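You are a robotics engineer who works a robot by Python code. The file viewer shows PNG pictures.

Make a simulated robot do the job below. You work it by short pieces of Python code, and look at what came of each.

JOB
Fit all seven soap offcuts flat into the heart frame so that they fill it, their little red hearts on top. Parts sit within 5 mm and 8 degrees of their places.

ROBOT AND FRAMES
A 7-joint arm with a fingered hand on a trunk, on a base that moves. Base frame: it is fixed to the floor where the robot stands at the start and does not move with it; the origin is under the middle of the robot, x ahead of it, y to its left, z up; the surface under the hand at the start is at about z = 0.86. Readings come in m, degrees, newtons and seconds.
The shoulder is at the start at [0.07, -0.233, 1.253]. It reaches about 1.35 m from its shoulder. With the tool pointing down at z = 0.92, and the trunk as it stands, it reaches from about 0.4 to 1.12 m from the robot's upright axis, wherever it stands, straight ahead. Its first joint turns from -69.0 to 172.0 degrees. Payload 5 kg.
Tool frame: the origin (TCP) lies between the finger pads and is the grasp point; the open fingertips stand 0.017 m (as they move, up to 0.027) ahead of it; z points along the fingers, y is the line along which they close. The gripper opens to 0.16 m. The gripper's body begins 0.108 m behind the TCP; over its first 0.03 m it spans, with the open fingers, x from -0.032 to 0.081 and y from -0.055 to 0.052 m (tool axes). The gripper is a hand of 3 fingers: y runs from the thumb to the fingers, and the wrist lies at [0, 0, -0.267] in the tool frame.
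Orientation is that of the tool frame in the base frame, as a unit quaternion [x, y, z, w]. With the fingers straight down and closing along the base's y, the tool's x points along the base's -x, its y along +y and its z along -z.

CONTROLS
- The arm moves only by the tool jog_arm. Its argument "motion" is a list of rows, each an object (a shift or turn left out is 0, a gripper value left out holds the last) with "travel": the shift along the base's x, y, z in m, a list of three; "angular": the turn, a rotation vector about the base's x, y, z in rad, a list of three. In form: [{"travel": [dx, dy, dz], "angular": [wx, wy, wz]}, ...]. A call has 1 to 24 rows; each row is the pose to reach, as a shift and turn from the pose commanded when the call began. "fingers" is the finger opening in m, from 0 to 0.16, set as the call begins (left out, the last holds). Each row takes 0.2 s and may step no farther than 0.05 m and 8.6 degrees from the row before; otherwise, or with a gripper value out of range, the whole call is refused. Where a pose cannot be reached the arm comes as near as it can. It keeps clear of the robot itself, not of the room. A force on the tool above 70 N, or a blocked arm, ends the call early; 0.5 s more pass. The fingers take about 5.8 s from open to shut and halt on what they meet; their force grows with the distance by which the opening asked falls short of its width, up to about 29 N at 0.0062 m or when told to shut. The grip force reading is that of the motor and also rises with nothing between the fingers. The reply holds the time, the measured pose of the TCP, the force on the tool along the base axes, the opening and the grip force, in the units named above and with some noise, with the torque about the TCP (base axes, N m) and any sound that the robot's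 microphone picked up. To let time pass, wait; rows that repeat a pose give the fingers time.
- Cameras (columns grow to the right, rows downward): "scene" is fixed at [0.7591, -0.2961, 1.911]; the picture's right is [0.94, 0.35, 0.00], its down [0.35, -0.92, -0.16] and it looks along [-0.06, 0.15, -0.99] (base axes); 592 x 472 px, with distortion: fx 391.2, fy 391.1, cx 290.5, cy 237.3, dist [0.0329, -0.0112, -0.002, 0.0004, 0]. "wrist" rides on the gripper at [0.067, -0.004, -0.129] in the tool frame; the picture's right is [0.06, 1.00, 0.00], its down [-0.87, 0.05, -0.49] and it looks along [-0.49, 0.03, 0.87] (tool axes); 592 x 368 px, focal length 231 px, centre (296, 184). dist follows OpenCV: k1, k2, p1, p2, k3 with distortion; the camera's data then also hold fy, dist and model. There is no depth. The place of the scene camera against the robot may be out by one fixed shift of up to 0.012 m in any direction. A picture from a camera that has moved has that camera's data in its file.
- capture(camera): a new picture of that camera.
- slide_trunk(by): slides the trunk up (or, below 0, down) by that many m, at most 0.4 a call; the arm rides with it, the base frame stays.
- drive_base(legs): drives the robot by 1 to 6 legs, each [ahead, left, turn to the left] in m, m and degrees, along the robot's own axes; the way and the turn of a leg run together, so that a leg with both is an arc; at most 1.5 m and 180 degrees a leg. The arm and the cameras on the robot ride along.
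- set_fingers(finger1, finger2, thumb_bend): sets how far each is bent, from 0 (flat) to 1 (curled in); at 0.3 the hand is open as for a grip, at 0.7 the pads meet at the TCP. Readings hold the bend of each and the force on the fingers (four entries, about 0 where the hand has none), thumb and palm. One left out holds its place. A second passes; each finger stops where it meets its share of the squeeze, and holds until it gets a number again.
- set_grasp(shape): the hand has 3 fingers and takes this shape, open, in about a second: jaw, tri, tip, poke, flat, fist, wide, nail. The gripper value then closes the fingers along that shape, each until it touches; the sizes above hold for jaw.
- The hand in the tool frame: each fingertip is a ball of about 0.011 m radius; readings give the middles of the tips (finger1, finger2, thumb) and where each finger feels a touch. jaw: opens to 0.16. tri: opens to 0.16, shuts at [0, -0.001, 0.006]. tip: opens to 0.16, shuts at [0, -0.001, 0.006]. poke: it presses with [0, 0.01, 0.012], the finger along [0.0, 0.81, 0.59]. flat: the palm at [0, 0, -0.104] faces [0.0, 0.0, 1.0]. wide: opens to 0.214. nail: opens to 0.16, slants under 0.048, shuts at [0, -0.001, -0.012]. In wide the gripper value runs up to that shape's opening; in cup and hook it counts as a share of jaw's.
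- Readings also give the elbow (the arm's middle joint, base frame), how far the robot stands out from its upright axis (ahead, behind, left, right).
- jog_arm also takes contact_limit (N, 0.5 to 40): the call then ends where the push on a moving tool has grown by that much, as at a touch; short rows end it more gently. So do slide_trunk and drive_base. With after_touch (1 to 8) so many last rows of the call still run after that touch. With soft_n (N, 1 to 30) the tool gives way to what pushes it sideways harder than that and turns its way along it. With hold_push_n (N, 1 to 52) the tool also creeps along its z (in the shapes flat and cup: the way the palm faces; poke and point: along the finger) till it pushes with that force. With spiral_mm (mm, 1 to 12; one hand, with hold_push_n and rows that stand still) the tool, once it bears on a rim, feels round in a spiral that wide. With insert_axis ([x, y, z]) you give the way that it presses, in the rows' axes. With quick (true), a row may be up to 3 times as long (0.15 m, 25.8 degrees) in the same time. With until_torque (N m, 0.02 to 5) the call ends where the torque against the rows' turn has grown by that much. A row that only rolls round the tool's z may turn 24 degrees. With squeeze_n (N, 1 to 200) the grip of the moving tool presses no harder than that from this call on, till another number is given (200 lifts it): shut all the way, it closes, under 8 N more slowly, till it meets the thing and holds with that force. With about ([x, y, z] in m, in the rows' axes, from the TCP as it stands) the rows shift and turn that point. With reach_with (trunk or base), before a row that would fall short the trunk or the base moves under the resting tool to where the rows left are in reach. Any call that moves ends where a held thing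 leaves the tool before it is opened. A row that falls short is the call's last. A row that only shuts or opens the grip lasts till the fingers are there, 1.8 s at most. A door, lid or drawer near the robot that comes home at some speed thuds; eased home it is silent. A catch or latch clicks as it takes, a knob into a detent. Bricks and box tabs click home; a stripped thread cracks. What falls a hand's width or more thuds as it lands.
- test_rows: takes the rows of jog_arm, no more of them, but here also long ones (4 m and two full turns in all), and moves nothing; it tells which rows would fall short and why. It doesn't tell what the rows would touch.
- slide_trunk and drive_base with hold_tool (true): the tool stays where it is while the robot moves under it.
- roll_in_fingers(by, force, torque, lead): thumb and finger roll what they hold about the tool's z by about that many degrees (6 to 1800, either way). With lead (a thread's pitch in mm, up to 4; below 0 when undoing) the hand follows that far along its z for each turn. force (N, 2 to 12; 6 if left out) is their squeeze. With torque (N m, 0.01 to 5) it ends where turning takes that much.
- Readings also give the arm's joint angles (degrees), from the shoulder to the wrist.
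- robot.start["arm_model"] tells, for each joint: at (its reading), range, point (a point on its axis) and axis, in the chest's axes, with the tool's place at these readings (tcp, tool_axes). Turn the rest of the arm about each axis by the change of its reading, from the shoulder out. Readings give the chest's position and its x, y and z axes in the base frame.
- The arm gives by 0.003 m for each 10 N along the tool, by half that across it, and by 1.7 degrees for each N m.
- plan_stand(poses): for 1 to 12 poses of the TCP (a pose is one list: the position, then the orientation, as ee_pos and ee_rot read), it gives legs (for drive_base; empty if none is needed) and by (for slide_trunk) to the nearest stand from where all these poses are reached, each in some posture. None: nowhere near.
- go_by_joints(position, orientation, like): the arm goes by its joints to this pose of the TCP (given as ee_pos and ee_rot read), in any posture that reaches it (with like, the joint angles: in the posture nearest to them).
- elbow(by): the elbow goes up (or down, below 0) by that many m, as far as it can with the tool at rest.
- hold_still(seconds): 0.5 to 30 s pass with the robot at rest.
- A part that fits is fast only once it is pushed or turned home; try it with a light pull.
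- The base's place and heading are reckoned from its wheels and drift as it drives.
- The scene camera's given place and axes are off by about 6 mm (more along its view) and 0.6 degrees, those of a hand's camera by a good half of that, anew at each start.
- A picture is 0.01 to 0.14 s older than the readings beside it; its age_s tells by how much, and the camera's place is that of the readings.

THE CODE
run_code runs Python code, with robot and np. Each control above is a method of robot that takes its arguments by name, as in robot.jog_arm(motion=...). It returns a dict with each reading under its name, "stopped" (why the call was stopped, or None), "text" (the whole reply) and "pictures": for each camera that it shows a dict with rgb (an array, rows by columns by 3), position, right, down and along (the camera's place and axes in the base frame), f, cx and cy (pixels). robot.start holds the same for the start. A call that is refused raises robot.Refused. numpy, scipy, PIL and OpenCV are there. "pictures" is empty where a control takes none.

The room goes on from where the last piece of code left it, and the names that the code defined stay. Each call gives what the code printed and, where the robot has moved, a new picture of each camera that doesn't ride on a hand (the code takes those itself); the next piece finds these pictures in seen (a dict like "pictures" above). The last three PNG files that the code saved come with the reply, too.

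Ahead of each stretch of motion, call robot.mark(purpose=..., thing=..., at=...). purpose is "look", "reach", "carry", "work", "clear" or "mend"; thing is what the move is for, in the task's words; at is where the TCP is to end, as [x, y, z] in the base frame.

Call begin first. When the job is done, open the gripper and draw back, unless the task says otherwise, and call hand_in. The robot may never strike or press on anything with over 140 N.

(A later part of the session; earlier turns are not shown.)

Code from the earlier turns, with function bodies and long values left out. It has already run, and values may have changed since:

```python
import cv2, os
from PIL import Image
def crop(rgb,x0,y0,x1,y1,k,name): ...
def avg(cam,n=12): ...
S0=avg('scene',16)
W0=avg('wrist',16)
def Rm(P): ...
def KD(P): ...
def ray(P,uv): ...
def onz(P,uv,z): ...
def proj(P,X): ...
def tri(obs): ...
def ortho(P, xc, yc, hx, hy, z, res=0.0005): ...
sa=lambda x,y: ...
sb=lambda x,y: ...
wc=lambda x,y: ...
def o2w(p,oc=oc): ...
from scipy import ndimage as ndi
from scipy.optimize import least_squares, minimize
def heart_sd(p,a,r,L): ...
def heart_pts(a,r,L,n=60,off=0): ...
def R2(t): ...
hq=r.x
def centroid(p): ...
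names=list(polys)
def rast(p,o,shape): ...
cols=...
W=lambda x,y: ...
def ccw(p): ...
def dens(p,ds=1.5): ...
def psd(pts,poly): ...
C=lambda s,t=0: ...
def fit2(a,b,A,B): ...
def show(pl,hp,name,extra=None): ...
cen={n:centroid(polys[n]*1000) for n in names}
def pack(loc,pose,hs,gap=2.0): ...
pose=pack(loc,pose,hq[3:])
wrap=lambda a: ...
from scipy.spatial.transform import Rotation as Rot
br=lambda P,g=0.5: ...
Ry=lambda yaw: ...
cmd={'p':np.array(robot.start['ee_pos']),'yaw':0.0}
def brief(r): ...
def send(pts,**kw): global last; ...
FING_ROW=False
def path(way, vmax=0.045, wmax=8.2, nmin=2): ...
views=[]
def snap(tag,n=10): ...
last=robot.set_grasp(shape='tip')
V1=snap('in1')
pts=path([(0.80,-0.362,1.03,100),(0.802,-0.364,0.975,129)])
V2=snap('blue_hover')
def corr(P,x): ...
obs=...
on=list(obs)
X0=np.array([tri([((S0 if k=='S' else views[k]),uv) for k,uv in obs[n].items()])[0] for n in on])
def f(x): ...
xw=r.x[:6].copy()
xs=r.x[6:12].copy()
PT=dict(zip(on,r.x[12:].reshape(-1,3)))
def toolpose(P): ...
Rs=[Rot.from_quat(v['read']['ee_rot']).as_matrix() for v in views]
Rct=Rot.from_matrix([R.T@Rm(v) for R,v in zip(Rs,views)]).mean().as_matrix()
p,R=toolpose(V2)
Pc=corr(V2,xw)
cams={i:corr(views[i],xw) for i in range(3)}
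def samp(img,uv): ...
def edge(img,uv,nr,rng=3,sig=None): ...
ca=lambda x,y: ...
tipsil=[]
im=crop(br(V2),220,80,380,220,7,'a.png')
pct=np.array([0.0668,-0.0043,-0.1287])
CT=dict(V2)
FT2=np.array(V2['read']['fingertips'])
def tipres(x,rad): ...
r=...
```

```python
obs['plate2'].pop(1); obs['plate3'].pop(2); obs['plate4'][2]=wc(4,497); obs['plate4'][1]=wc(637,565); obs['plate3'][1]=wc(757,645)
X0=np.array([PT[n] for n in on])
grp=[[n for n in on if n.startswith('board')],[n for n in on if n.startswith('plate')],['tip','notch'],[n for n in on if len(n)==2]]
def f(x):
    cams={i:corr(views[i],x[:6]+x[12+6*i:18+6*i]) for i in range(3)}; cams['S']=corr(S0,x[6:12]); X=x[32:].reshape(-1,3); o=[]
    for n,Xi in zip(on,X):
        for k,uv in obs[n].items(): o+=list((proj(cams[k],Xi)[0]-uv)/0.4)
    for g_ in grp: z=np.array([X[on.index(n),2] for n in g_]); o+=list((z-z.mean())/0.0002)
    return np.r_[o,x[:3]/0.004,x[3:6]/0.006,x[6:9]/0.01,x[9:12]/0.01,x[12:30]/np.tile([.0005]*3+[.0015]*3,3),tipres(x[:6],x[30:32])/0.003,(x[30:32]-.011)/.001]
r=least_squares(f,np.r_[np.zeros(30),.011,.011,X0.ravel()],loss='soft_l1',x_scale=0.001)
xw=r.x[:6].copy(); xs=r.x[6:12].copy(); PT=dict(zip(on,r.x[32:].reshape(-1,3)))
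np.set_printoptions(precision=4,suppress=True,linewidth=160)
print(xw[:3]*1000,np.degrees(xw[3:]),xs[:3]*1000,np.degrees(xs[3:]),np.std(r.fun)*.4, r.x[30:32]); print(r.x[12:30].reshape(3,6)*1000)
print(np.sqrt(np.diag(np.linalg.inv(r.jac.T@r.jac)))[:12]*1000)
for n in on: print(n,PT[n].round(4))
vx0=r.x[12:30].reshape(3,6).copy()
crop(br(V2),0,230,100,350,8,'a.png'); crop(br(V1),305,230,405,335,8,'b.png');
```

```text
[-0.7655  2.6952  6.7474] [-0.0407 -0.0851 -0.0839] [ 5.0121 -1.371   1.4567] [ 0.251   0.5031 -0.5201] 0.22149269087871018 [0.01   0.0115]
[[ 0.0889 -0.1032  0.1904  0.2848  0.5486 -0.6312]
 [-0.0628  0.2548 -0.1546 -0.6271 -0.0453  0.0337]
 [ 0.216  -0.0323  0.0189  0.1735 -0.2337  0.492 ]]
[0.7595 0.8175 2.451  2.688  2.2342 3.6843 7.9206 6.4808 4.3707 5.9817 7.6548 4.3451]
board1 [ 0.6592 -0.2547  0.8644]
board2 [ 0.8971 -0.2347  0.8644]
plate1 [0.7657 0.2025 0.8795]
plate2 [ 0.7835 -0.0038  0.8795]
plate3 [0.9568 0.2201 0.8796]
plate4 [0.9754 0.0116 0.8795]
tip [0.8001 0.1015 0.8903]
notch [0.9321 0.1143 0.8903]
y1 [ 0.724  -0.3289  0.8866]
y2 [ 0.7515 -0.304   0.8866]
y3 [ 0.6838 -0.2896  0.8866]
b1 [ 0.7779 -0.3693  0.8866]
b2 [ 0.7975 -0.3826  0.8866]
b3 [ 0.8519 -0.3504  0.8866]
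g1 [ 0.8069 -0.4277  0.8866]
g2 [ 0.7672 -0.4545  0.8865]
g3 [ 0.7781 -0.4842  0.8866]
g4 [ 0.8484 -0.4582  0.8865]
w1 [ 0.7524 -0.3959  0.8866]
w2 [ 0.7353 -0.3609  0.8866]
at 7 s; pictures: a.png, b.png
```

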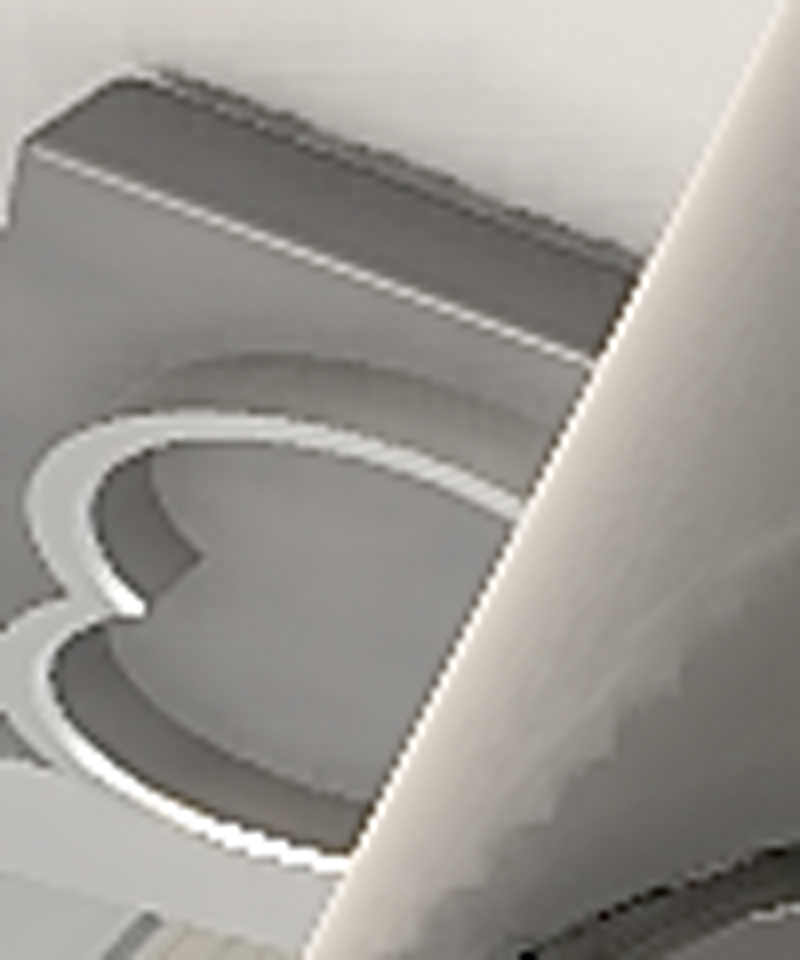

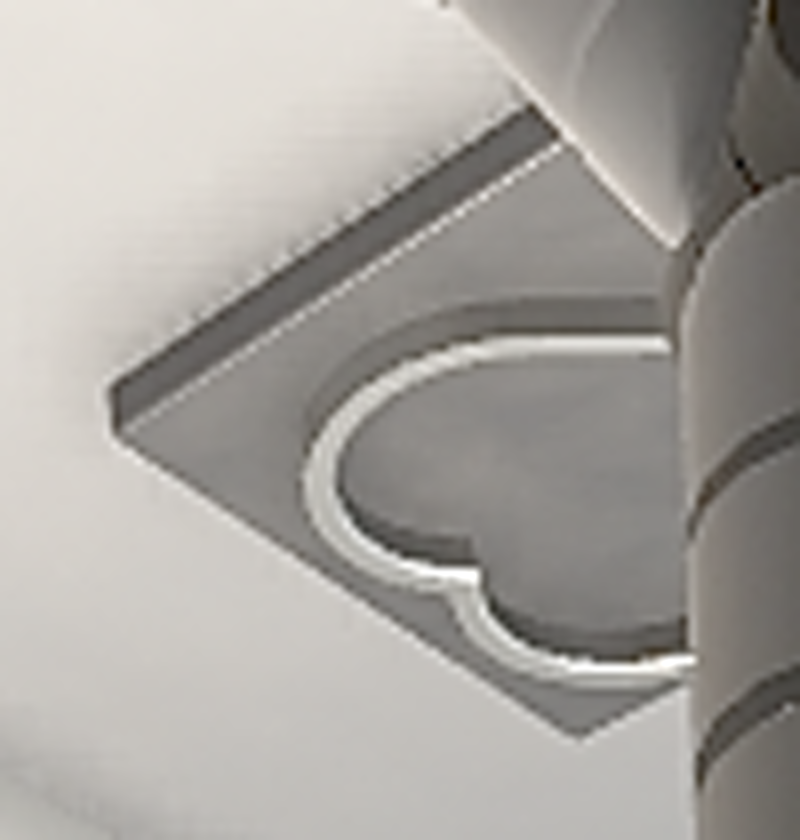

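```python
src=r'''
PAR={}; PRI={}
def addp(k,v,sig,mean=None):
    PAR[k]=np.array(v,float).ravel().copy(); PRI[k]=(PAR[k].copy() if mean is None else np.array(mean,float)*np.ones(len(PAR[k])),np.array(sig,float)*np.ones(len(PAR[k])))
SIDES={'pink':[(0,1),(1,-1)],'green':[(0,1),(1,1),(2,-1)],'yellow':[(0,1),(2,1),(3,-1)],'purple':[(2,1),(3,1)],'orange':[(0,-1),(4,-1)],'blue':[(0,-1),(4,1),(5,1)],'white':[(4,1),(5,-1)]}
def hsh(h,off=0):
    a,r,ang=h; ang=np.radians(ang); r=r+off
    return a,r,(r+a*np.cos(ang))/np.sin(ang)
def prims(n,p,Pm):
    o=[heart_sd(p,*hsh(Pm['heart'],-Pm['gap'][1]))]
    for i,s in SIDES[n]:
        t,d=Pm['cut%d'%i]; t=np.radians(t); o.append(Pm['gap'][0]/2-s*(p@[np.cos(t),np.sin(t)]-d))
    return np.array(o)
def outline(n,Pm=PAR):
    p=heart_pts(*hsh(Pm['heart'],-Pm['gap'][1]))[::-1]
    for i,s in SIDES[n]:
        t,d=Pm['cut%d'%i]; t=np.radians(t); v=Pm['gap'][0]/2-s*(p@[np.cos(t),np.sin(t)]-d); q=[]
        for j in range(len(p)):
            k=(j+1)%len(p)
            if v[j]<=0: q.append(p[j])
            if v[j]*v[k]<0: q.append(p[j]+(p[k]-p[j])*v[j]/(v[j]-v[k]))
        p=np.array(q)
    return p
def knob_sd(n,p,Pm): k=Pm['k_'+n]; return heart_sd((p-k[:2])@R2(np.radians(k[2])),*hsh(Pm['knob'][:3]))
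def knob_out(n,Pm=PAR): k=Pm['k_'+n]; return heart_pts(*hsh(Pm['knob'][:3]))[::-1]@R2(np.radians(k[2])).T+k[:2]
def rv(v): return cv2.Rodrigues(np.radians(np.array(v,float)))[0]
# instance key 'name@where'; params: knob x,y, yaw(deg) [, z, tiltx, tilty]
def ipose(key,Pm=PAR):
    n,w=key.split('@'); q=Pm[key]; R=rv([0,0,q[2]])
    if n=='frame': return np.array([q[0],q[1],Pm['fz'][0]]),R
    if len(q)==6: R=rv([q[4],q[5],0])@R; z=q[3]
    else: z=Pm['zt'][0] if w[0]=='b' else Pm['fz'][0]+Pm['th'][0]
    return np.array([q[0],q[1],z])-R@np.r_[Pm['k_'+n][:2],0],R
def cam(v,Pm=PAR):
    x=Pm['xs'] if 'dist' in v else Pm['xw']+Pm['v_'+v['tag']]
    if 'R' not in v: v['R']=Rm(v)
    return v['position']*1000+v['R']@x[:3],v['R']@rv(x[3:])
def camP(v):
    c,R=cam(v); Q=dict(v); Q['position']=c/1000; Q['right'],Q['down'],Q['along']=R.T; return Q
def hgt(kind,Pm): return {'top':0,'bot':-Pm['th'][0],'ktop':Pm['knob'][3],'kbot':0,'fin':Pm['fz'][1],'fout':Pm['fz'][1],'finb':0}[kind]
def bres(b,Pm):
    c,R=cam(b['v'],Pm); o,Ri=ipose(b['key'],Pm); c=(c-o)@Ri; d=b['d']@(R.T@Ri); k=b['kind']; n=b['key'].split('@')[0]
    p=c[:2]+d[:,:2]*((hgt(k,Pm)-c[2])/d[:,2])[:,None]
    if k in('top','bot'): e=prims(n,p,Pm)[b['pi'],np.arange(len(p))]
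    elif k[0]=='k': e=knob_sd(n,p,Pm)
    else: e=heart_sd(p,*hsh(Pm['heart']))-(Pm['fz'][2] if k=='fout' else 0)
    bias=Pm['bias'][1 if 'dist' in b['v'] else 0]*b['pol']
    return (e*b['sc']-bias)/b['sig']
def fmask(v):
    m=np.zeros(v['rgb'].shape[:2],np.uint8)
    if 'dist' in v: return m if 'mask' not in v else v['mask']
    ft=np.array(v['read']['fingertips']); Pc=corr(CT,xw); uv=proj(Pc,ft); u0=proj(Pc,FT2); sh=uv-u0
    for q,rr in zip(uv,[21,19,22]): cv2.circle(m,(int(round(q[0])),int(round(q[1]))),rr+(5 if ft[0,1]>.05 else 0),1,-1)
    def pl(pts,s): cv2.fillPoly(m,[np.round(np.array([[x/2+s[0]*w,y/2+s[1]*w] for x,y,w in pts])).astype(np.int32)],1)
    pl([(520,288,1),(440,298,1),(400,315,1),(350,345,.7),(250,345,.6),(185,390,.6),(40,736,0),(395,736,0),(395,472,.5),(515,425,1),(520,385,1)],sh[2])
    pl([(680,252,1),(790,262,1),(870,318,.8),(1000,350,.6),(1184,660,0),(1184,736,0),(775,736,0),(770,520,.5),(685,445,1),(660,410,1),(670,345,1),(700,350,1),(680,330,1)],sh[0])
    return m
def solid(key,X):
    o,R=ipose(key); p=(X-o)@R; n=key.split('@')[0]; z=p[:,2]
    if n=='frame':
        s=heart_sd(p[:,:2],*hsh(PAR['heart'])); return (s>-.3)&(s<PAR['fz'][2]+.3)&(z<PAR['fz'][1])&(z>0),np.zeros(len(p),bool)
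    return (prims(n,p[:,:2],PAR).max(0)<0.8)&(z<0.01)&(z>-PAR['th'][0]),(knob_sd(n,p[:,:2],PAR)<1.5)&(z>0)&(z<PAR['knob'][3]+1)
def assoc(v,rng=2,keys=None):
    out=[]; Q=camP(v); c=Q['position']*1000; fm=fmask(v); Hh,Ww=fm.shape; K,D=KD(v); scene='dist' in v
    for key in keys or v['inst']:
        n=key.split('@')[0]; o,R=ipose(key)
        for kind in (['fin','fout','finb'] if n=='frame' else ['top','bot','ktop','kbot']):
            if n=='frame': poly=heart_pts(*hsh(PAR['heart']),off=PAR['fz'][2] if kind=='fout' else 0)[::-1]
            else: poly=outline(n) if kind in('top','bot') else knob_out(n)
            dist=np.linalg.norm(o+R@np.r_[poly.mean(0),0]-c); ds=max(0.8,1.6*dist/v['f'])
            if kind in('bot','kbot','finb') and scene: continue
            if kind[0]=='k' and dist/v['f']>2.0: continue
            p=dens(poly,ds); t=np.roll(p,-1,0)-np.roll(p,1,0); t/=np.linalg.norm(t,axis=1,keepdims=True); nr=np.c_[t[:,1],-t[:,0]]
            e1=p-np.roll(p,1,0); e2=np.roll(p,-1,0)-p; cs=(e1*e2).sum(1)/np.linalg.norm(e1,axis=1)/np.linalg.norm(e2,axis=1)
            ok=cs>(0.85 if kind[0]=='k' else 0.985)
            if kind=='fout': ok&=np.abs(p[:,1])>7
            h=hgt(kind,PAR); w3=lambda q:np.c_[q,np.full(len(q),h)]@R.T+o; X=w3(p)
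            ok&=(X-c)@Q['along']>30
            if ok.sum()<3: continue
            uv=proj(Q,X/1000); ut=proj(Q,w3(p+t*.1)/1000)-uv; un=(proj(Q,w3(p+nr*.1)/1000)-uv)*10
            ut/=np.linalg.norm(ut,axis=1,keepdims=True); ni=np.c_[ut[:,1],-ut[:,0]]; sc=(ni*un).sum(1); ni*=np.sign(sc)[:,None]; sc=np.abs(sc)
            tc=c-X; tc/=tc[:,2:3]; face=((np.c_[nr,np.zeros(len(p))]@R.T)*tc).sum(1)
            hh={'top':PAR['th'][0],'bot':PAR['th'][0],'ktop':PAR['knob'][3],'kbot':PAR['knob'][3]}.get(kind,PAR['fz'][1]); side=face*hh*sc*(-1 if kind in('fin','finb') else 1)
            if kind in('bot','kbot','finb'): ok&=side>(2.2 if kind=='kbot' else 3)
            elif n!='frame': ok&=(side<0.2)|(side>2.2)
            ok&=(uv[:,0]>4)&(uv[:,0]<Ww-5)&(uv[:,1]>4)&(uv[:,1]<Hh-5)
            ii=np.where(ok)[0]
            if len(ii)<3: continue
            ii=ii[fm[np.round(uv[ii,1]).astype(int),np.round(uv[ii,0]).astype(int)]==0]
            if len(ii)<3: continue
            hs=np.r_[np.arange(.7,35,1.),np.arange(35,130,3.)]; XX=(X[ii,None]+tc[ii,None]*hs[None,:,None]).reshape(-1,3); occ=np.zeros(len(XX),bool)
            for k2 in v['inst']:
                a,b=solid(k2,XX)
                if k2!=key: occ|=a|b
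                elif kind in('top','bot'): occ|=b
            ii=ii[~occ.reshape(len(ii),-1).any(1)]
            if len(ii)<3: continue
            d,s,ci,co=edge(v['rgbf'],uv[ii],ni[ii],rng,sig=rng*0.6); g=s>(2.5 if kind=='finb' else 5)
            if kind=='top':
                cc=np.array(cols[n],float); g&=(ci@cc/np.linalg.norm(ci,axis=1)/np.linalg.norm(cc)>0.975)&(ci.max(1)>55)
            if kind=='ktop': g&=ci[:,0]>1.6*ci[:,1]
            if n=='frame': g&=(np.ptp(ci,axis=1)<0.3*ci.max(1)+6)&(np.ptp(co,axis=1)<0.3*co.max(1)+6)
            if g.sum()<3: continue
            ii=ii[g]; m=uv[ii]+ni[ii]*d[g,None]; nn=cv2.undistortPoints(m.reshape(-1,1,2),K,D).reshape(-1,2)
            b=dict(v=v,key=key,kind=kind,uv=m,d=np.c_[nn,np.ones(len(nn))],sc=sc[ii],sig=(1.0 if kind in('bot','kbot','finb') else 0.5)*(1.5 if scene else 1),pol=np.tanh((ci-co)[g].mean(1)/40))
            dep=[key,'bias']+(['xs'] if scene else ['xw','v_'+v['tag']])
            if n=='frame': dep+=['heart','fz']
            else:
                dep+=['k_'+n,'zt','fz','th']
                if kind[0]=='k': dep+=['knob']
                else: dep+=['heart','gap']+['cut%d'%i for i,_ in SIDES[n]]; b['pi']=prims(n,p[ii],PAR).argmax(0)
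            b['dep']=dep; b['f']=bres; out.append(b)
    return out
EXTRA=[]
def solve(blocks,free=None,it=4):
    blocks=blocks+EXTRA; keys=[k for k in PAR if free is None or k in free]; off=dict(zip(keys,np.r_[0,np.cumsum([len(PAR[k]) for k in keys])])); n=sum(len(PAR[k]) for k in keys)
    for _ in range(it):
        Hs=np.diag(np.concatenate([PRI[k][1]**-2. for k in keys])); g=np.concatenate([(PAR[k]-PRI[k][0])/PRI[k][1]**2 for k in keys])
        for b in blocks:
            dep=[k for k in b['dep'] if k in off]
            if not dep: continue
            r0=b['f'](b,PAR); J=[]; idx=[]
            for k in dep:
                for j in range(len(PAR[k])):
                    s=PAR[k][j]; PAR[k][j]=s+1e-4; J.append((b['f'](b,PAR)-r0)/1e-4); PAR[k][j]=s; idx.append(off[k]+j)
            J=np.array(J).T; w=1/(1+(r0*b['sig']/0.5)**2) if 'sig' in b else np.ones(len(r0)); b['r']=r0
            Hs[np.ix_(idx,idx)]+=J.T@(J*w[:,None]); g[idx]+=J.T@(w*r0)
        dx=-np.linalg.solve(Hs,g)
        for k in keys: PAR[k]+=dx[off[k]:off[k]+len(PAR[k])]
    sd=np.sqrt(np.diag(np.linalg.inv(Hs))); return {k:sd[off[k]:off[k]+len(PAR[k])] for k in keys}
def addview(v,inst):
    v['inst']=list(inst)
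    if 'dist' not in v: addp('v_'+v['tag'],np.zeros(6),[.6]*3+[.1]*3)
def overlay(v,box,k,name,blocks=None,gam=0.7):
    im=crop(br(v,gam),*box,k,name); Q=camP(v); tp=lambda uv:np.round(((uv-box[:2]+.5)*k-.5)*16).astype(np.int32)
    for key in v['inst']:
        n=key.split('@')[0]; o,R=ipose(key)
        for poly,h in ([(heart_pts(*hsh(PAR['heart'])),PAR['fz'][1])] if n=='frame' else [(outline(n),0),(knob_out(n),PAR['knob'][3])]):
            X=(np.c_[poly,np.full(len(poly),h)]@R.T+o)/1000
            if ((X-Q['position'])@Q['along']).min()>.03: cv2.polylines(im,[tp(proj(Q,X))],True,(0,255,255),1,cv2.LINE_AA,4)
    for b in (blocks if blocks is not None else v.get('B',[])):
        if b['v'] is v:
            for q in tp(b['uv']): cv2.circle(im,(int(q[0]),int(q[1])),20,(255,0,0) if b['kind'] in('top','fin','fout') else (0,0,255),-1,cv2.LINE_AA,4)
    Image.fromarray(im).save(name)
'''
exec(src)
addp('xw',np.r_[xw[:3]*1000,np.degrees(xw[3:])],[4]*3+[.35]*3,0); addp('xs',np.r_[xs[:3]*1000,np.degrees(xs[3:])],[10]*3+[.6]*3,0)
addp('heart',[30.7,45.8,45],[3,3,2]); addp('gap',[2,1.5],[2,2]); addp('zt',[886.6],10); addp('th',[21],5); addp('fz',[879.5,12,6],[5,4,2]); addp('knob',[3.7,5.6,45,10],[1,1,5,4]); addp('bias',[0,0],[.15,.3])
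ip=lambda x,y:np.array([x/5-105,88-y/5])
for i,(a,b,s) in enumerate([((150,538),(690,436),(0,1)),((215,285),(315,495),(1,0)),((415,95),(493,465),(1,0)),((460,270),(730,203),(0,1)),((380,505),(472,815),(1,0)),((430,622),(730,674),(0,1))]):
    a,b=ip(*a),ip(*b); nn=np.array([(b-a)[1],-(b-a)[0]]); nn/=np.linalg.norm(nn); nn*=np.sign(nn@s); addp('cut%d'%i,[np.degrees(np.arctan2(nn[1],nn[0])),nn@a],[8,10])
Sc=corr(S0,xs); fixw=lambda p,z:onz(Sc,proj(S0,np.r_[np.array(p)/1000,0.885]),z)[0,:2]*1000
for n in names:
    addp('k_'+n,np.r_[pose[n][:2]+[2,0],0],[5,5,1.5]); t=-pose[n][2]
    addp(n+'@b',np.r_[fixw(cen[n]+R2(t)@[2,0],.8866),np.degrees(t)+.5],[10,10,15])
addp('frame@f',np.r_[fixw(hq[:2],.8915),np.degrees(hq[2])+.5],[10,10,10])
where={n:n+'@b' for n in names}; cur=lambda:['frame@f']+list(where.values())
S0['tag']='S0'
for v in views+[S0]: addview(v,cur())
addp('trad',[10.3,11.6],.6)
EXTRA.append(dict(dep=['xw','trad'],f=lambda b,P:tipres(np.r_[P['xw'][:3]/1000,np.radians(P['xw'][3:])],P['trad']/1000)/0.003))
for rng in (3,2,1.5,1.5):
    for v in views+[S0]: v['B']=assoc(v,rng)
    sd=solve(sum([v['B'] for v in views+[S0]],[]))
for k in PAR: print(k,PAR[k].round(2),sd[k].round(2))
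overlay(V2,(170,0,440,250),4,'a.png'); overlay(V1,(150,0,370,170),5,'b.png'); overlay(S0,(205,265,355,455),5,'c.png')
```

```text
xw [-0.88  2.19  5.57 -0.26 -0.07 -0.1 ] [0.6  0.65 1.82 0.08 0.11 0.17]
xs [ 5.6  -0.21 -0.76  0.31  0.51 -0.51] [5.85 4.75 3.33 0.26 0.33 0.19]
heart [31.08 45.21 44.93] [0.18 0.21 0.18]
gap [1.91 2.49] [0.28 0.29]
zt [887.62] [1.61]
th [19.28] [0.28]
fz [880.58  12.3    6.98] [1.68 0.26 0.2 ]
knob [ 3.57  5.27 44.94 10.27] [0.12 0.09 1.03 0.27]
bias [0.2  0.05] [0.04 0.05]
cut0 [100.08  -4.95] [0.32 0.14]
cut1 [ 23.48 -42.1 ] [0.39 0.4 ]
cut2 [10.39 -8.47] [0.35 0.27]
cut3 [103.94  34.5 ] [0.58 0.34]
cut4 [ 18.   -31.42] [0.65 0.35]
cut5 [ 80.46 -37.86] [0.47 0.27]
k_yellow [19.   19.62 -0.01] [0.32 0.28 1.26]
yellow@b [ 716.84 -294.96  121.68] [0.62 0.7  0.5 ]
k_purple [ 7.84 56.31  0.  ] [4.47 4.47 1.5 ]
purple@b [ 839.58 -274.47 -159.1 ] [4.5 4.5 0.6]
k_white [ 11.32 -54.24   0.03] [0.39 0.46 1.33]
white@b [ 719.18 -382.89  188.57] [0.73 0.83 0.62]
k_blue [ 14.51 -22.29   0.23] [0.29 0.25 1.07]
blue@b [ 818.17 -350.42   39.85] [0.64 0.68 0.46]
k_green [-28.02  23.61   0.16] [0.27 0.27 0.9 ]
green@b [ 804.02 -460.13  279.98] [0.87 0.93 0.36]
k_pink [-62.05   2.69  -0.48] [0.56 0.42 1.27]
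pink@b [ 729.19 -553.02  161.46] [1.15 1.28 0.51]
k_orange [-36.44 -37.67   0.  ] [4.48 4.48 1.5 ]
orange@b [ 824.18 -543.05  333.65] [4.58 4.57 0.68]
frame@f [895.16 110.12   4.96] [1.36 0.99 0.23]
v_start [ 0.02 -0.07  0.32  0.01  0.06  0.03] [0.56 0.55 0.53 0.08 0.07 0.07]
v_in1 [ 0.06  0.16 -0.22 -0.02 -0.02 -0.02] [0.49 0.49 0.42 0.07 0.08 0.07]
v_blue_hover [ 0.12  0.02 -0.01 -0.02 -0.03 -0.02] [0.55 0.53 0.48 0.08 0.08 0.07]
trad [10.03 11.57] [0.43 0.48]
at 7 s; pictures: a.png, b.png, c.png
```

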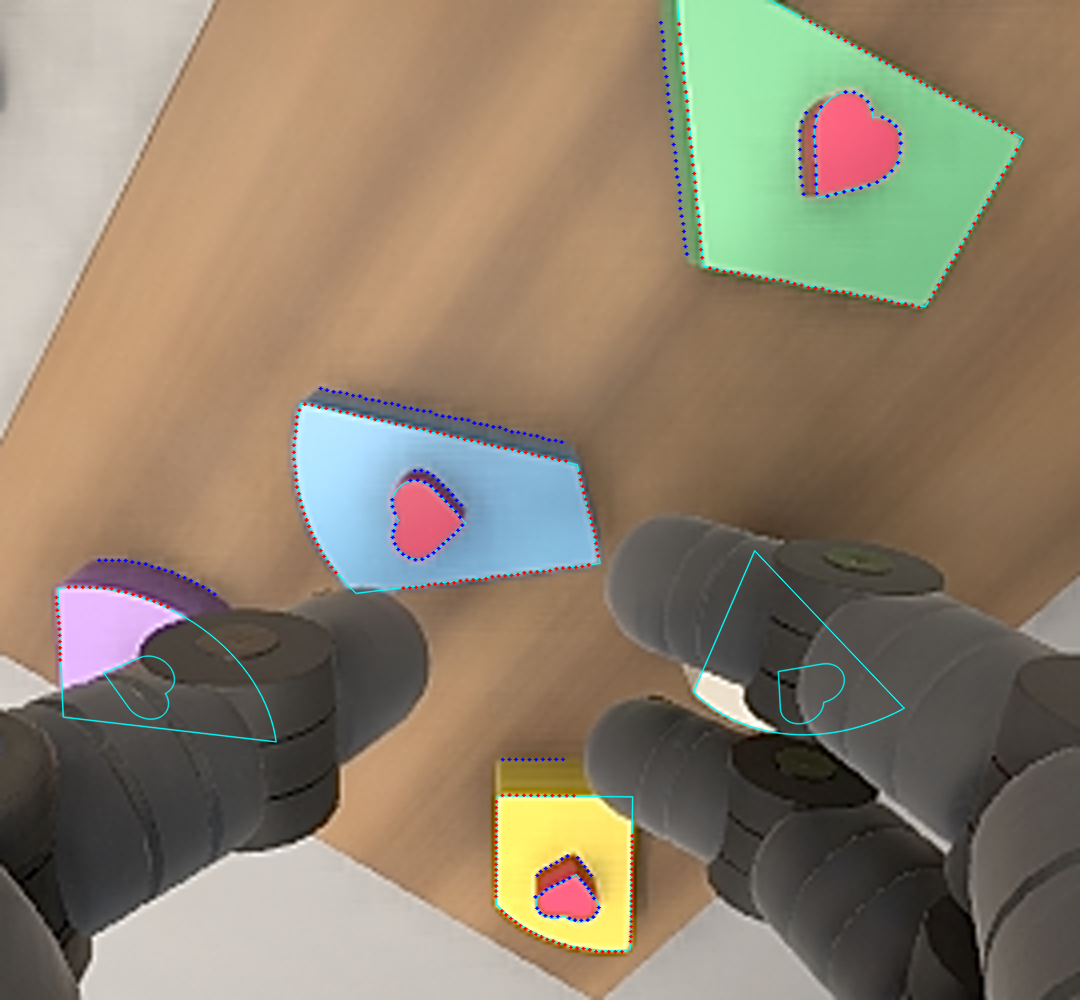

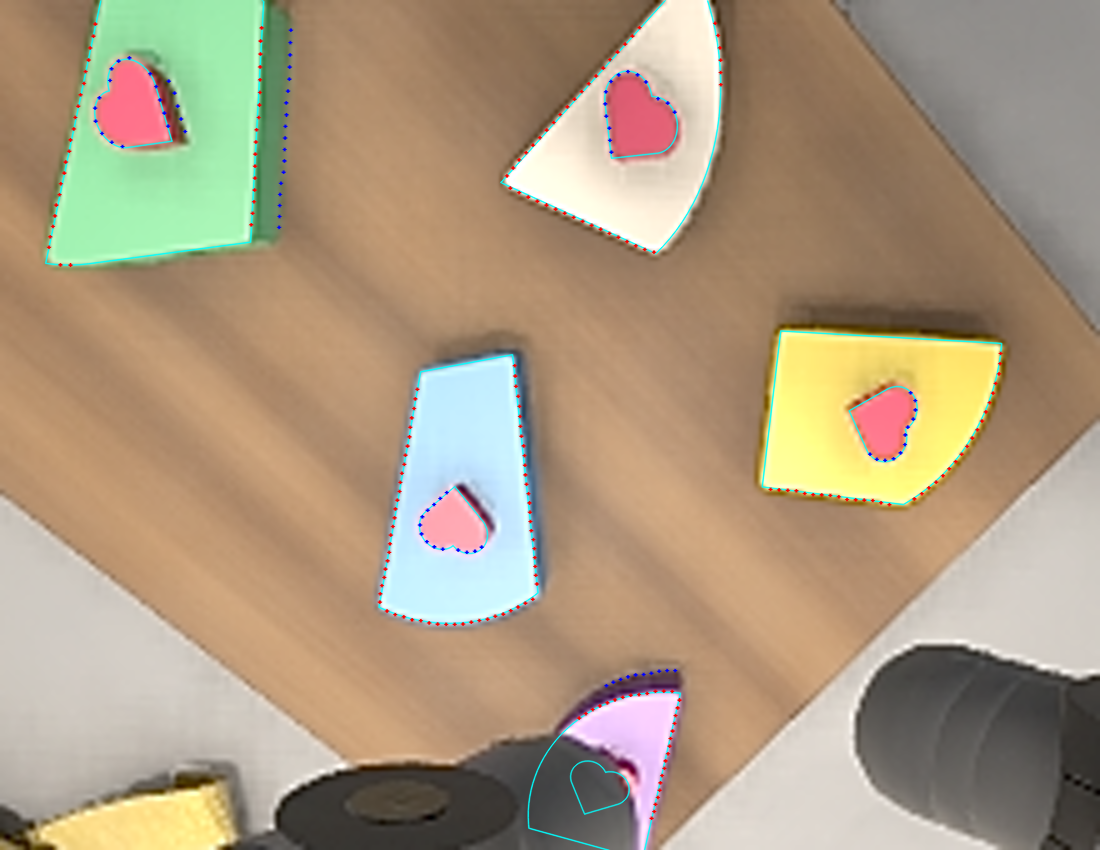

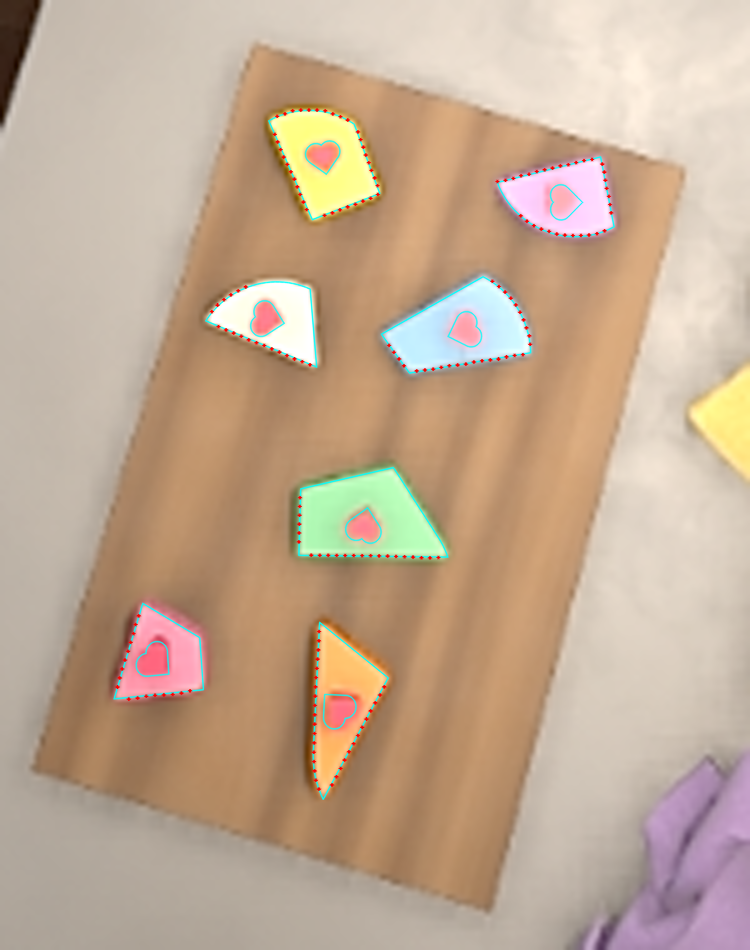

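```python
def tool(v):
    x=PAR['v_'+v['tag']]; Rc=Rm(v); R=Rc@rv(x[3:])@Rct.T; p=v['position']*1000+Rc@x[:3]-R@pct*1000
    return p,R,np.degrees(np.arctan2(R[1,1],R[0,1]))-90
UG=2.3; ZG=17.9
def grasp_pose(n):
    q=PAR[where[n]]; t=np.radians(q[2]); return np.r_[q[:2]+UG*np.array([np.cos(t),np.sin(t)]),PAR['zt'][0]+ZG],q[2]+90
def rel(v,p,yaw):
    tp,_,ty=tool(v); return np.r_[cmd['p']+(p-tp)/1000,cmd['yaw']+wrap(yaw-ty)]
def refit(v,free,rngs=(4,2.5,1.5),full=True):
    for rng in rngs: v['B']=assoc(v,rng); solve(v['B'],free=free+['v_'+v['tag']],it=4)
    if full:
        solve(sum([u['B'] for u in views+[S0]],[]),it=2); v['B']=assoc(v,1.5); return solve(sum([u['B'] for u in views+[S0]],[]),it=2)
gp,gy=grasp_pose('blue'); print(gp,gy,tool(V2)[0])
brief(send(path([rel(V2,gp+[0,0,14],gy)],vmax=0.03),fingers=0.017))
V=snap('blue_pre'); addview(V,cur()); sd=refit(V,[])
gp,gy=grasp_pose('blue'); print(gp,gy,tool(V)[0],tool(V)[2],PAR['v_blue_pre'],PAR['xw'])
overlay(V,(200,60,400,230),5,'a.png')
```

```text
[ 819.9403 -348.9466  905.5232] 129.85311406190783 [ 800.7585 -362.8204  975.0848]
{'stopped': None, 't': 8.2, 'ee_pos': [0.8202, -0.3484, 0.9209], 'ee_rot': [0.906, -0.422, -0.002, -0.002], 'wrist_force': [0.1, -0.3, -0.5], 'wrist_torque': [-0.03, 0.02, 0.02], 'width': 0.0167, 'gripper_force': 0.0, 'finger forces': [0.0, 0.0, 0.0, 0.0, 0.0, 0.1], 'fingertips': [[0.0146, 0.0177, 0.0055], [-0.0153, 0.0182, 0.0055], [0.0003, -0.0209, 0.0054]], 'joint angles': [114.9, 41.3, -126.8, 94.6, -68.8, 16.6, -79.5]}
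[ 819.9139 -348.6268  905.5728] 129.99727447708403 [ 820.006  -348.7286  920.1484] -229.94334950217953 [ 0.2243 -0.2515  0.021  -0.0156 -0.0041 -0.034 ] [-0.8115  2.1716  5.8213 -0.267  -0.0763 -0.1094]
at 8 s; pictures: scene, a.png
```

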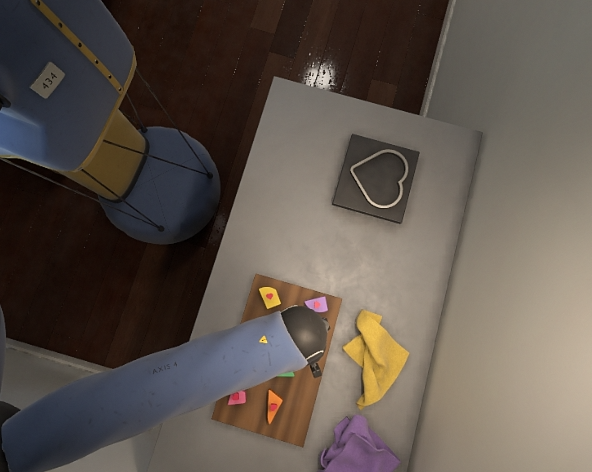

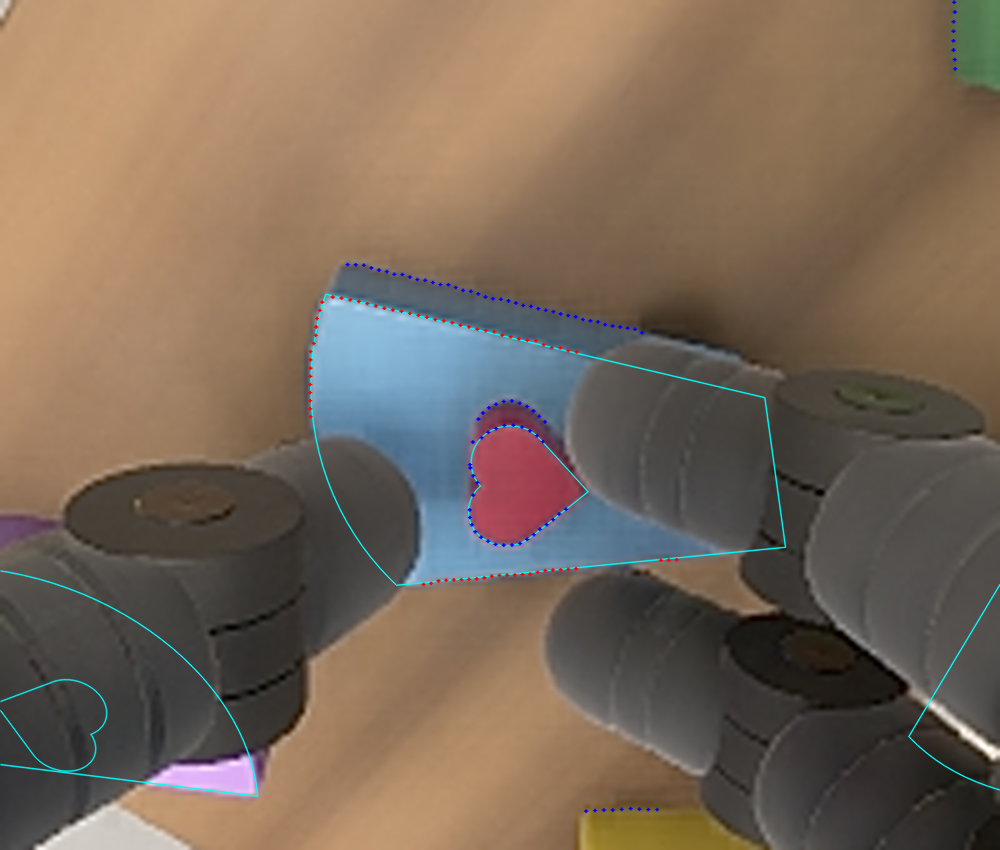

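```python
def down(tgt,dzs): return [tgt+[0,0,d/1000,0] for d in dzs]
tg=rel(V,gp,gy)
brief(send(down(tg,[10,6,3.5,2,1,0,-1,-2,-3]),contact_limit=1.5)); print(last['text'])
V=snap('blue_touch'); addview(V,cur()); sd=refit(V,[],full=False)
print(gp,gy,tool(V)[0],tool(V)[2],PAR['v_blue_touch'])
overlay(V,(200,60,400,230),5,'a.png')
```

```text
STOPPED stopped in row 7: the force on the tool changed by as much as was asked; the commanded pose now lies on the row's line, as far along as the tool got
{'stopped': "stopped in row 7: the force on the tool changed by as much as was asked; the commanded pose now lies on the row's line, as far along as the tool got", 't': 10.1, 'ee_pos': [0.8195, -0.3493, 0.9069], 'ee_rot': [0.906, -0.422, -0.002, -0.002], 'wrist_force': [0.1, -0.1, -0.4], 'wrist_torque': [-0.01, 0.0, -0.02], 'width': 0.0171, 'gripper_force': 0.0, 'finger forces': [0.0, 0.0, 0.0, 0.1, 0.0, 0.0], 'fingertips': [[0.0146, 0.0193, 0.0061], [-0.0153, 0.0182, 0.0055], [0.0003, -0.0209, 0.0054]], 'joint angles': [113.9, 41.4, -126.8, 94.7, -68.1, 15.8, -79.4]}
t: 10.1
ee_pos: [0.8195, -0.3493, 0.9069]
ee_rot: [0.906, -0.422, -0.002, -0.002]
wrist_force: [0.1, -0.1, -0.4]
wrist_torque: [-0.01, 0.0, -0.02]
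width: 0.0171
gripper_force: 0.0
shape: tip
bend: [0.66, 0.66, 0.66]
finger forces: [0.0, 0.0, 0.0, 0.1, 0.0, 0.0]
fingertips: [[0.0146, 0.0193, 0.0061], [-0.0153, 0.0182, 0.0055], [0.0003, -0.0209, 0.0054]]
joint angles: [113.9, 41.4, -126.8, 94.7, -68.1, 15.8, -79.4]
elbow: [0.4824, -0.5816, 1.4096]
joints allow a turn about the tool's z of: [250.0, -100.0]
trunk travel left (down, up): [-0.643, 0.297]
robot x, y, heading: [-0.0003, 0.0016, 0.0]
stands out: [0.889, 0.28, 0.28, 0.69]
chest position: [0.0046, -0.006, 1.2529]
chest axes: [[1.0, 0.0, -0.0048], [0.0, 1.0, 0.0045], [0.0048, -0.0045, 1.0]]
stopped in row 7: the force on the tool changed by as much as was asked; the commanded pose now lies on the row's line, as far along as the tool got
[ 819.9139 -348.6268  905.5728] 129.99727447708403 [ 819.5991 -349.3847  906.5216] -229.9655584599891 [ 0.675  -0.1923 -0.36   -0.0027 -0.0896  0.0417]
at 10 s; pictures: scene, a.png
```

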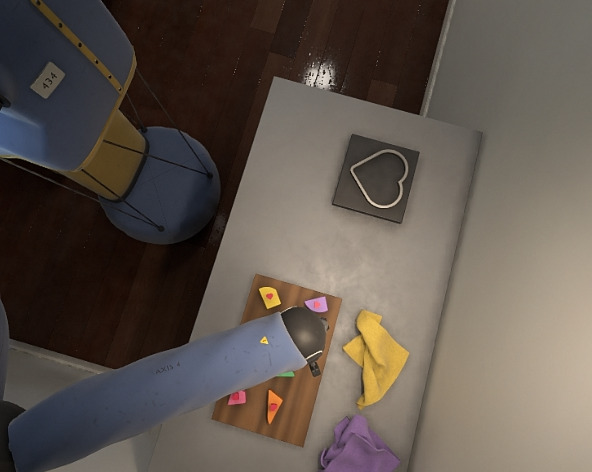

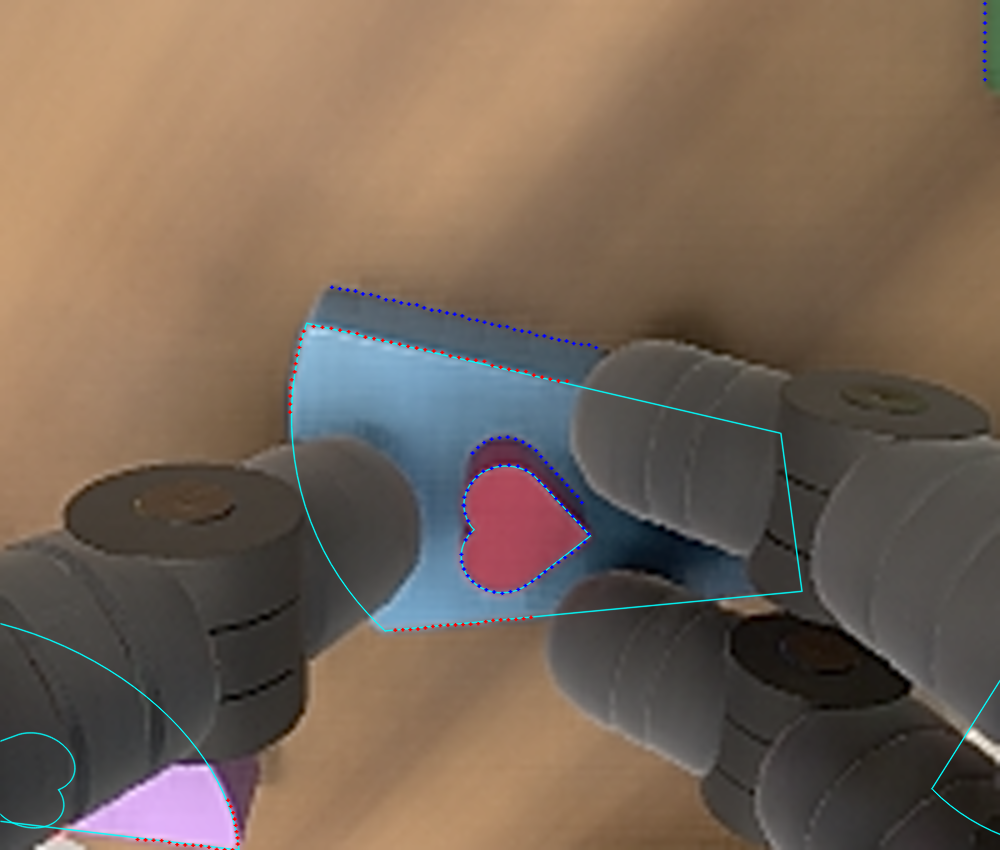

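```python
here=lambda:np.r_[cmd['p'],cmd['yaw']]
brief(send([here()],fingers=0.0,squeeze_n=10)); print(last['text'])
V=snap('blue_grip')
addp('blue@g',np.r_[PAR['blue@b'],PAR['zt'][0],0,0],[4,4,10,2,4,4]); where['blue']='blue@g'; addview(V,cur()); refit(V,['blue@g'],full=False)
print(PAR['blue@b'],PAR['blue@g'],tool(V)[0])
overlay(V,(200,60,400,230),5,'a.png')
```

```text
{'stopped': None, 't': 11.6, 'ee_pos': [0.8191, -0.3485, 0.907], 'ee_rot': [0.906, -0.422, -0.002, -0.002], 'wrist_force': [0.9, -0.9, 1.4], 'wrist_torque': [-0.04, -0.03, 0.04], 'width': 0.0003, 'gripper_force': 7.5, 'finger forces': [2.0, 3.7, 0.1, 0.0, 4.6, 0.0], 'fingertips': [[0.015, 0.0091, 0.0048], [-0.0144, 0.0109, 0.0056], [0.0006, -0.0112, 0.0046]], 'joint angles': [113.9, 41.4, -126.8, 94.6, -68.1, 15.8, -79.4]}
t: 11.6
ee_pos: [0.8191, -0.3485, 0.907]
ee_rot: [0.906, -0.422, -0.002, -0.002]
wrist_force: [0.9, -0.9, 1.4]
mean force: [0.32, 0.12, 0.77]
wrist_torque: [-0.04, -0.03, 0.04]
width: 0.0003
gripper_force: 7.5
shape: tip
bend: [0.71, 0.7, 0.7]
finger forces: [2.0, 3.7, 0.1, 0.0, 4.6, 0.0]
fingertips: [[0.015, 0.0091, 0.0048], [-0.0144, 0.0109, 0.0056], [0.0006, -0.0112, 0.0046]]
touch: [[0.0079, 0.0049, 0.0091], [-0.0082, 0.0061, 0.0087], [-0.0001, -0.0018, 0.0088]]
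joint angles: [113.9, 41.4, -126.8, 94.6, -68.1, 15.8, -79.4]
elbow: [0.485, -0.5835, 1.4112]
joints allow a turn about the tool's z of: [250.0, -100.0]
trunk travel left (down, up): [-0.643, 0.297]
robot x, y, heading: [-0.0003, 0.0016, 0.0]
stands out: [0.889, 0.28, 0.28, 0.689]
chest position: [0.0045, -0.0059, 1.2529]
chest axes: [[1.0, 0.0, -0.0047], [0.0, 1.0, 0.0044], [0.0047, -0.0044, 1.0]]
[ 818.1519 -350.1052   39.9973] [ 817.7543 -350.4535   38.1115  889.1385    0.4345   -1.9087] [ 819.8038 -348.6068  906.7151]
at 12 s; pictures: scene, a.png
```

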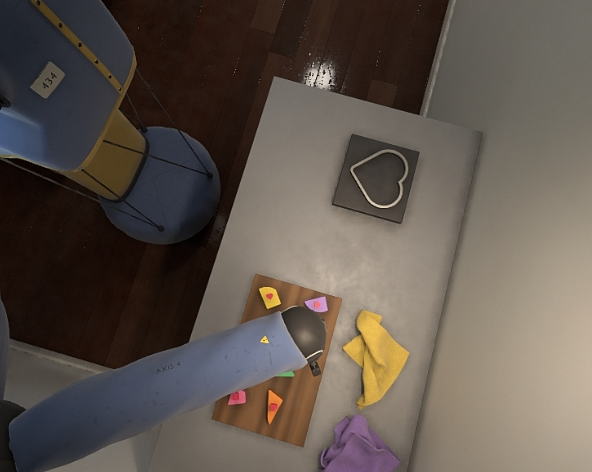

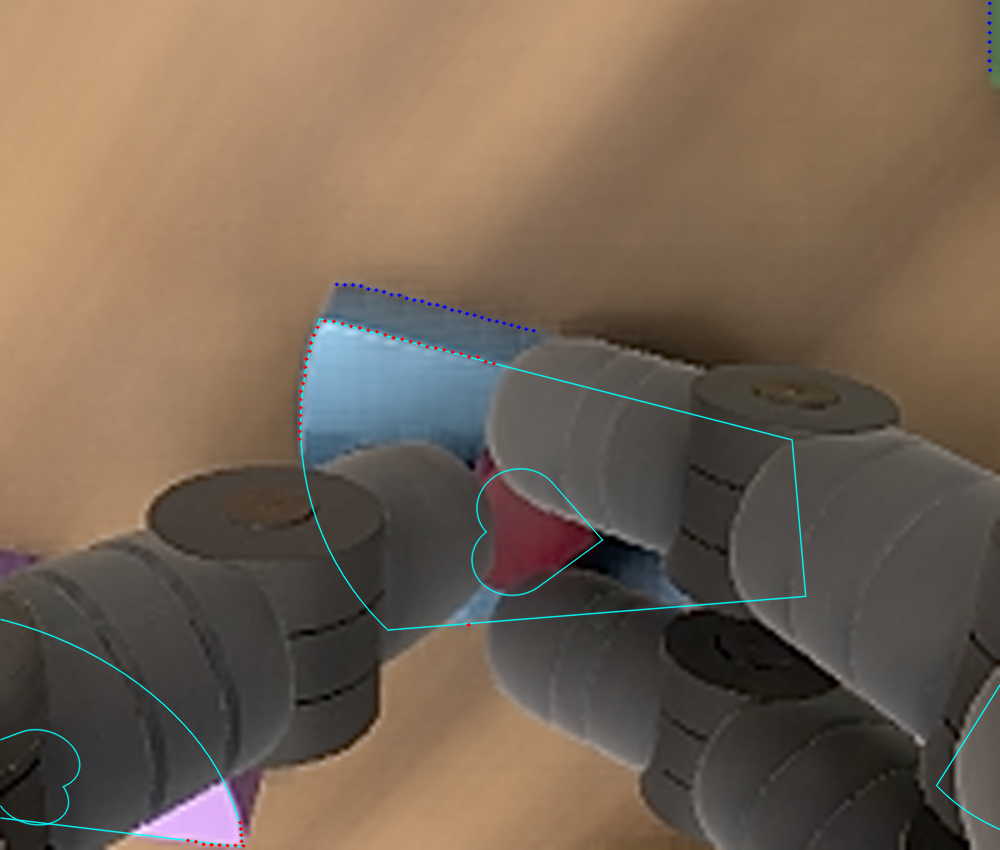

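```python
def target(n,du=0,dv=0):
    o,R=ipose('frame@f'); return o+R@np.r_[PAR['k_'+n][:2]+[du,dv],PAR['th'][0]],PAR['frame@f'][2]
def place_tcp(n):
    p,y=target(n,UG); return [round(float(v),4) for v in (p+[0,0,ZG+1])/1000]
robot.mark(purpose='carry',thing='blue soap offcut',at=place_tcp('blue'))
Vg=V
brief(send(down(here(),[2,7,14,22]))); print(last.get('touch'))
V=snap('blue_lift')
a=crop(br(Vg,.7),240,100,370,200,6,'a.png'); b=crop(br(V,.7),240,100,370,200,6,'a.png'); Image.fromarray(np.hstack([a,b])).save('a.png')
```

```text
{'stopped': None, 't': 12.9, 'ee_pos': [0.8199, -0.349, 0.9287], 'ee_rot': [0.906, -0.422, -0.001, -0.002], 'wrist_force': [-0.2, 0.1, 0.0], 'wrist_torque': [-0.01, 0.01, -0.01], 'width': 0.0001, 'gripper_force': 4.9, 'finger forces': [0.0, 0.0, 0.1, 0.1, 0.0, 0.0], 'fingertips': [[0.0152, 0.0065, 0.0055], [-0.0151, 0.0066, 0.0051], [-0.0002, -0.0061, 0.0025]], 'joint angles': [115.3, 41.5, -126.2, 94.7, -69.5, 16.8, -79.7]}
None
at 13 s; pictures: scene, a.png
```

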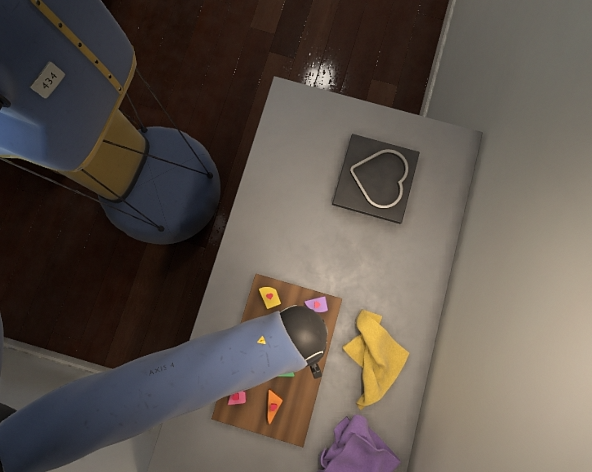

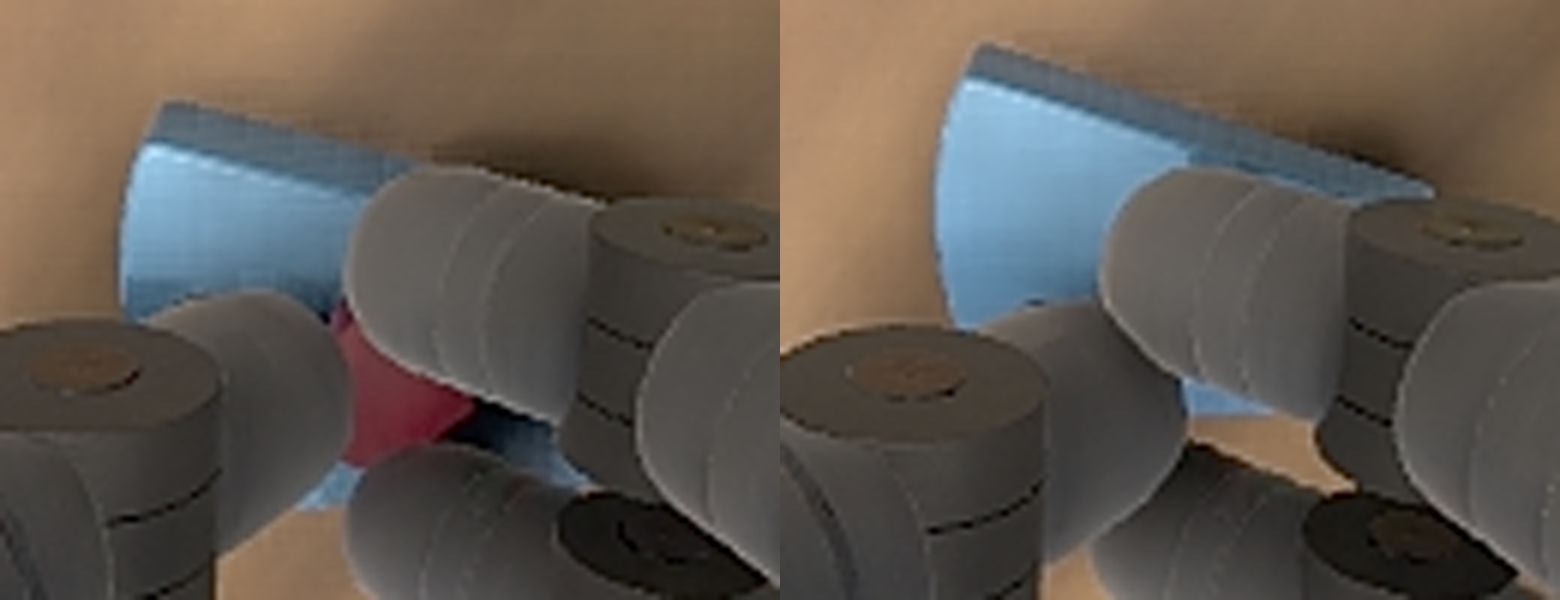

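```python
views.remove(Vg); views.remove(V) if False else None
views[:]=[u for u in views if u['tag'] not in('blue_grip','blue_lift')]
```

```text
Traceback (most recent call last):
  File "code16", line 1, in <module>
    views.remove(Vg); views.remove(V) if False else None
    ~~~~~~~~~~~~^^^^
ValueError: The truth value of an array with more than one element is ambiguous. Use a.any() or a.all()
at 13 s; pictures: none, as the robot has not moved
```

```python
views[:]=[u for u in views if u['tag'] not in('blue_grip','blue_lift')]
addp('blue@b2',PAR['blue@b'],[4,4,10]); where['blue']='blue@b2'; addview(V,cur()); refit(V,['blue@b2'],full=False); print(PAR['blue@b2'])
gp,gy=grasp_pose('blue')
robot.mark(purpose='mend',thing='blue soap offcut',at=[float(x) for x in (gp-[0,0,2])/1000])
tg=rel(V,gp,gy); h=here()
brief(send([h+(tg+[0,0,.012,0]-h)*s for s in(.15,.4,.75,1)],fingers=0.016))
V=snap('blue_pre2'); addview(V,cur()); refit(V,['blue@b2']); gp,gy=grasp_pose('blue'); print(PAR['blue@b2'],gp,tool(V)[0],tool(V)[2])
overlay(V,(200,60,400,230),5,'a.png')
```

```text
[ 817.7081 -351.3252   36.0261]
{'stopped': None, 't': 14.4, 'ee_pos': [0.8199, -0.35, 0.918], 'ee_rot': [0.89, -0.455, -0.001, 0.0], 'wrist_force': [0.7, -0.3, -0.6], 'wrist_torque': [-0.04, -0.05, -0.01], 'width': 0.0142, 'gripper_force': 0.1, 'finger forces': [0.0, 0.1, 0.1, 0.1, 0.0, 0.0], 'fingertips': [[0.0155, 0.0188, 0.007], [-0.0154, 0.0176, 0.0081], [-0.0008, -0.0199, 0.0045]], 'joint angles': [114.2, 41.6, -125.8, 94.6, -69.6, 16.0, -75.7]}
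[ 817.7718 -351.2274   35.9124] [ 819.6346 -349.8784  905.3411] [ 819.6828 -350.5628  917.467 ] -234.0256579501699
at 14 s; pictures: scene, a.png
```

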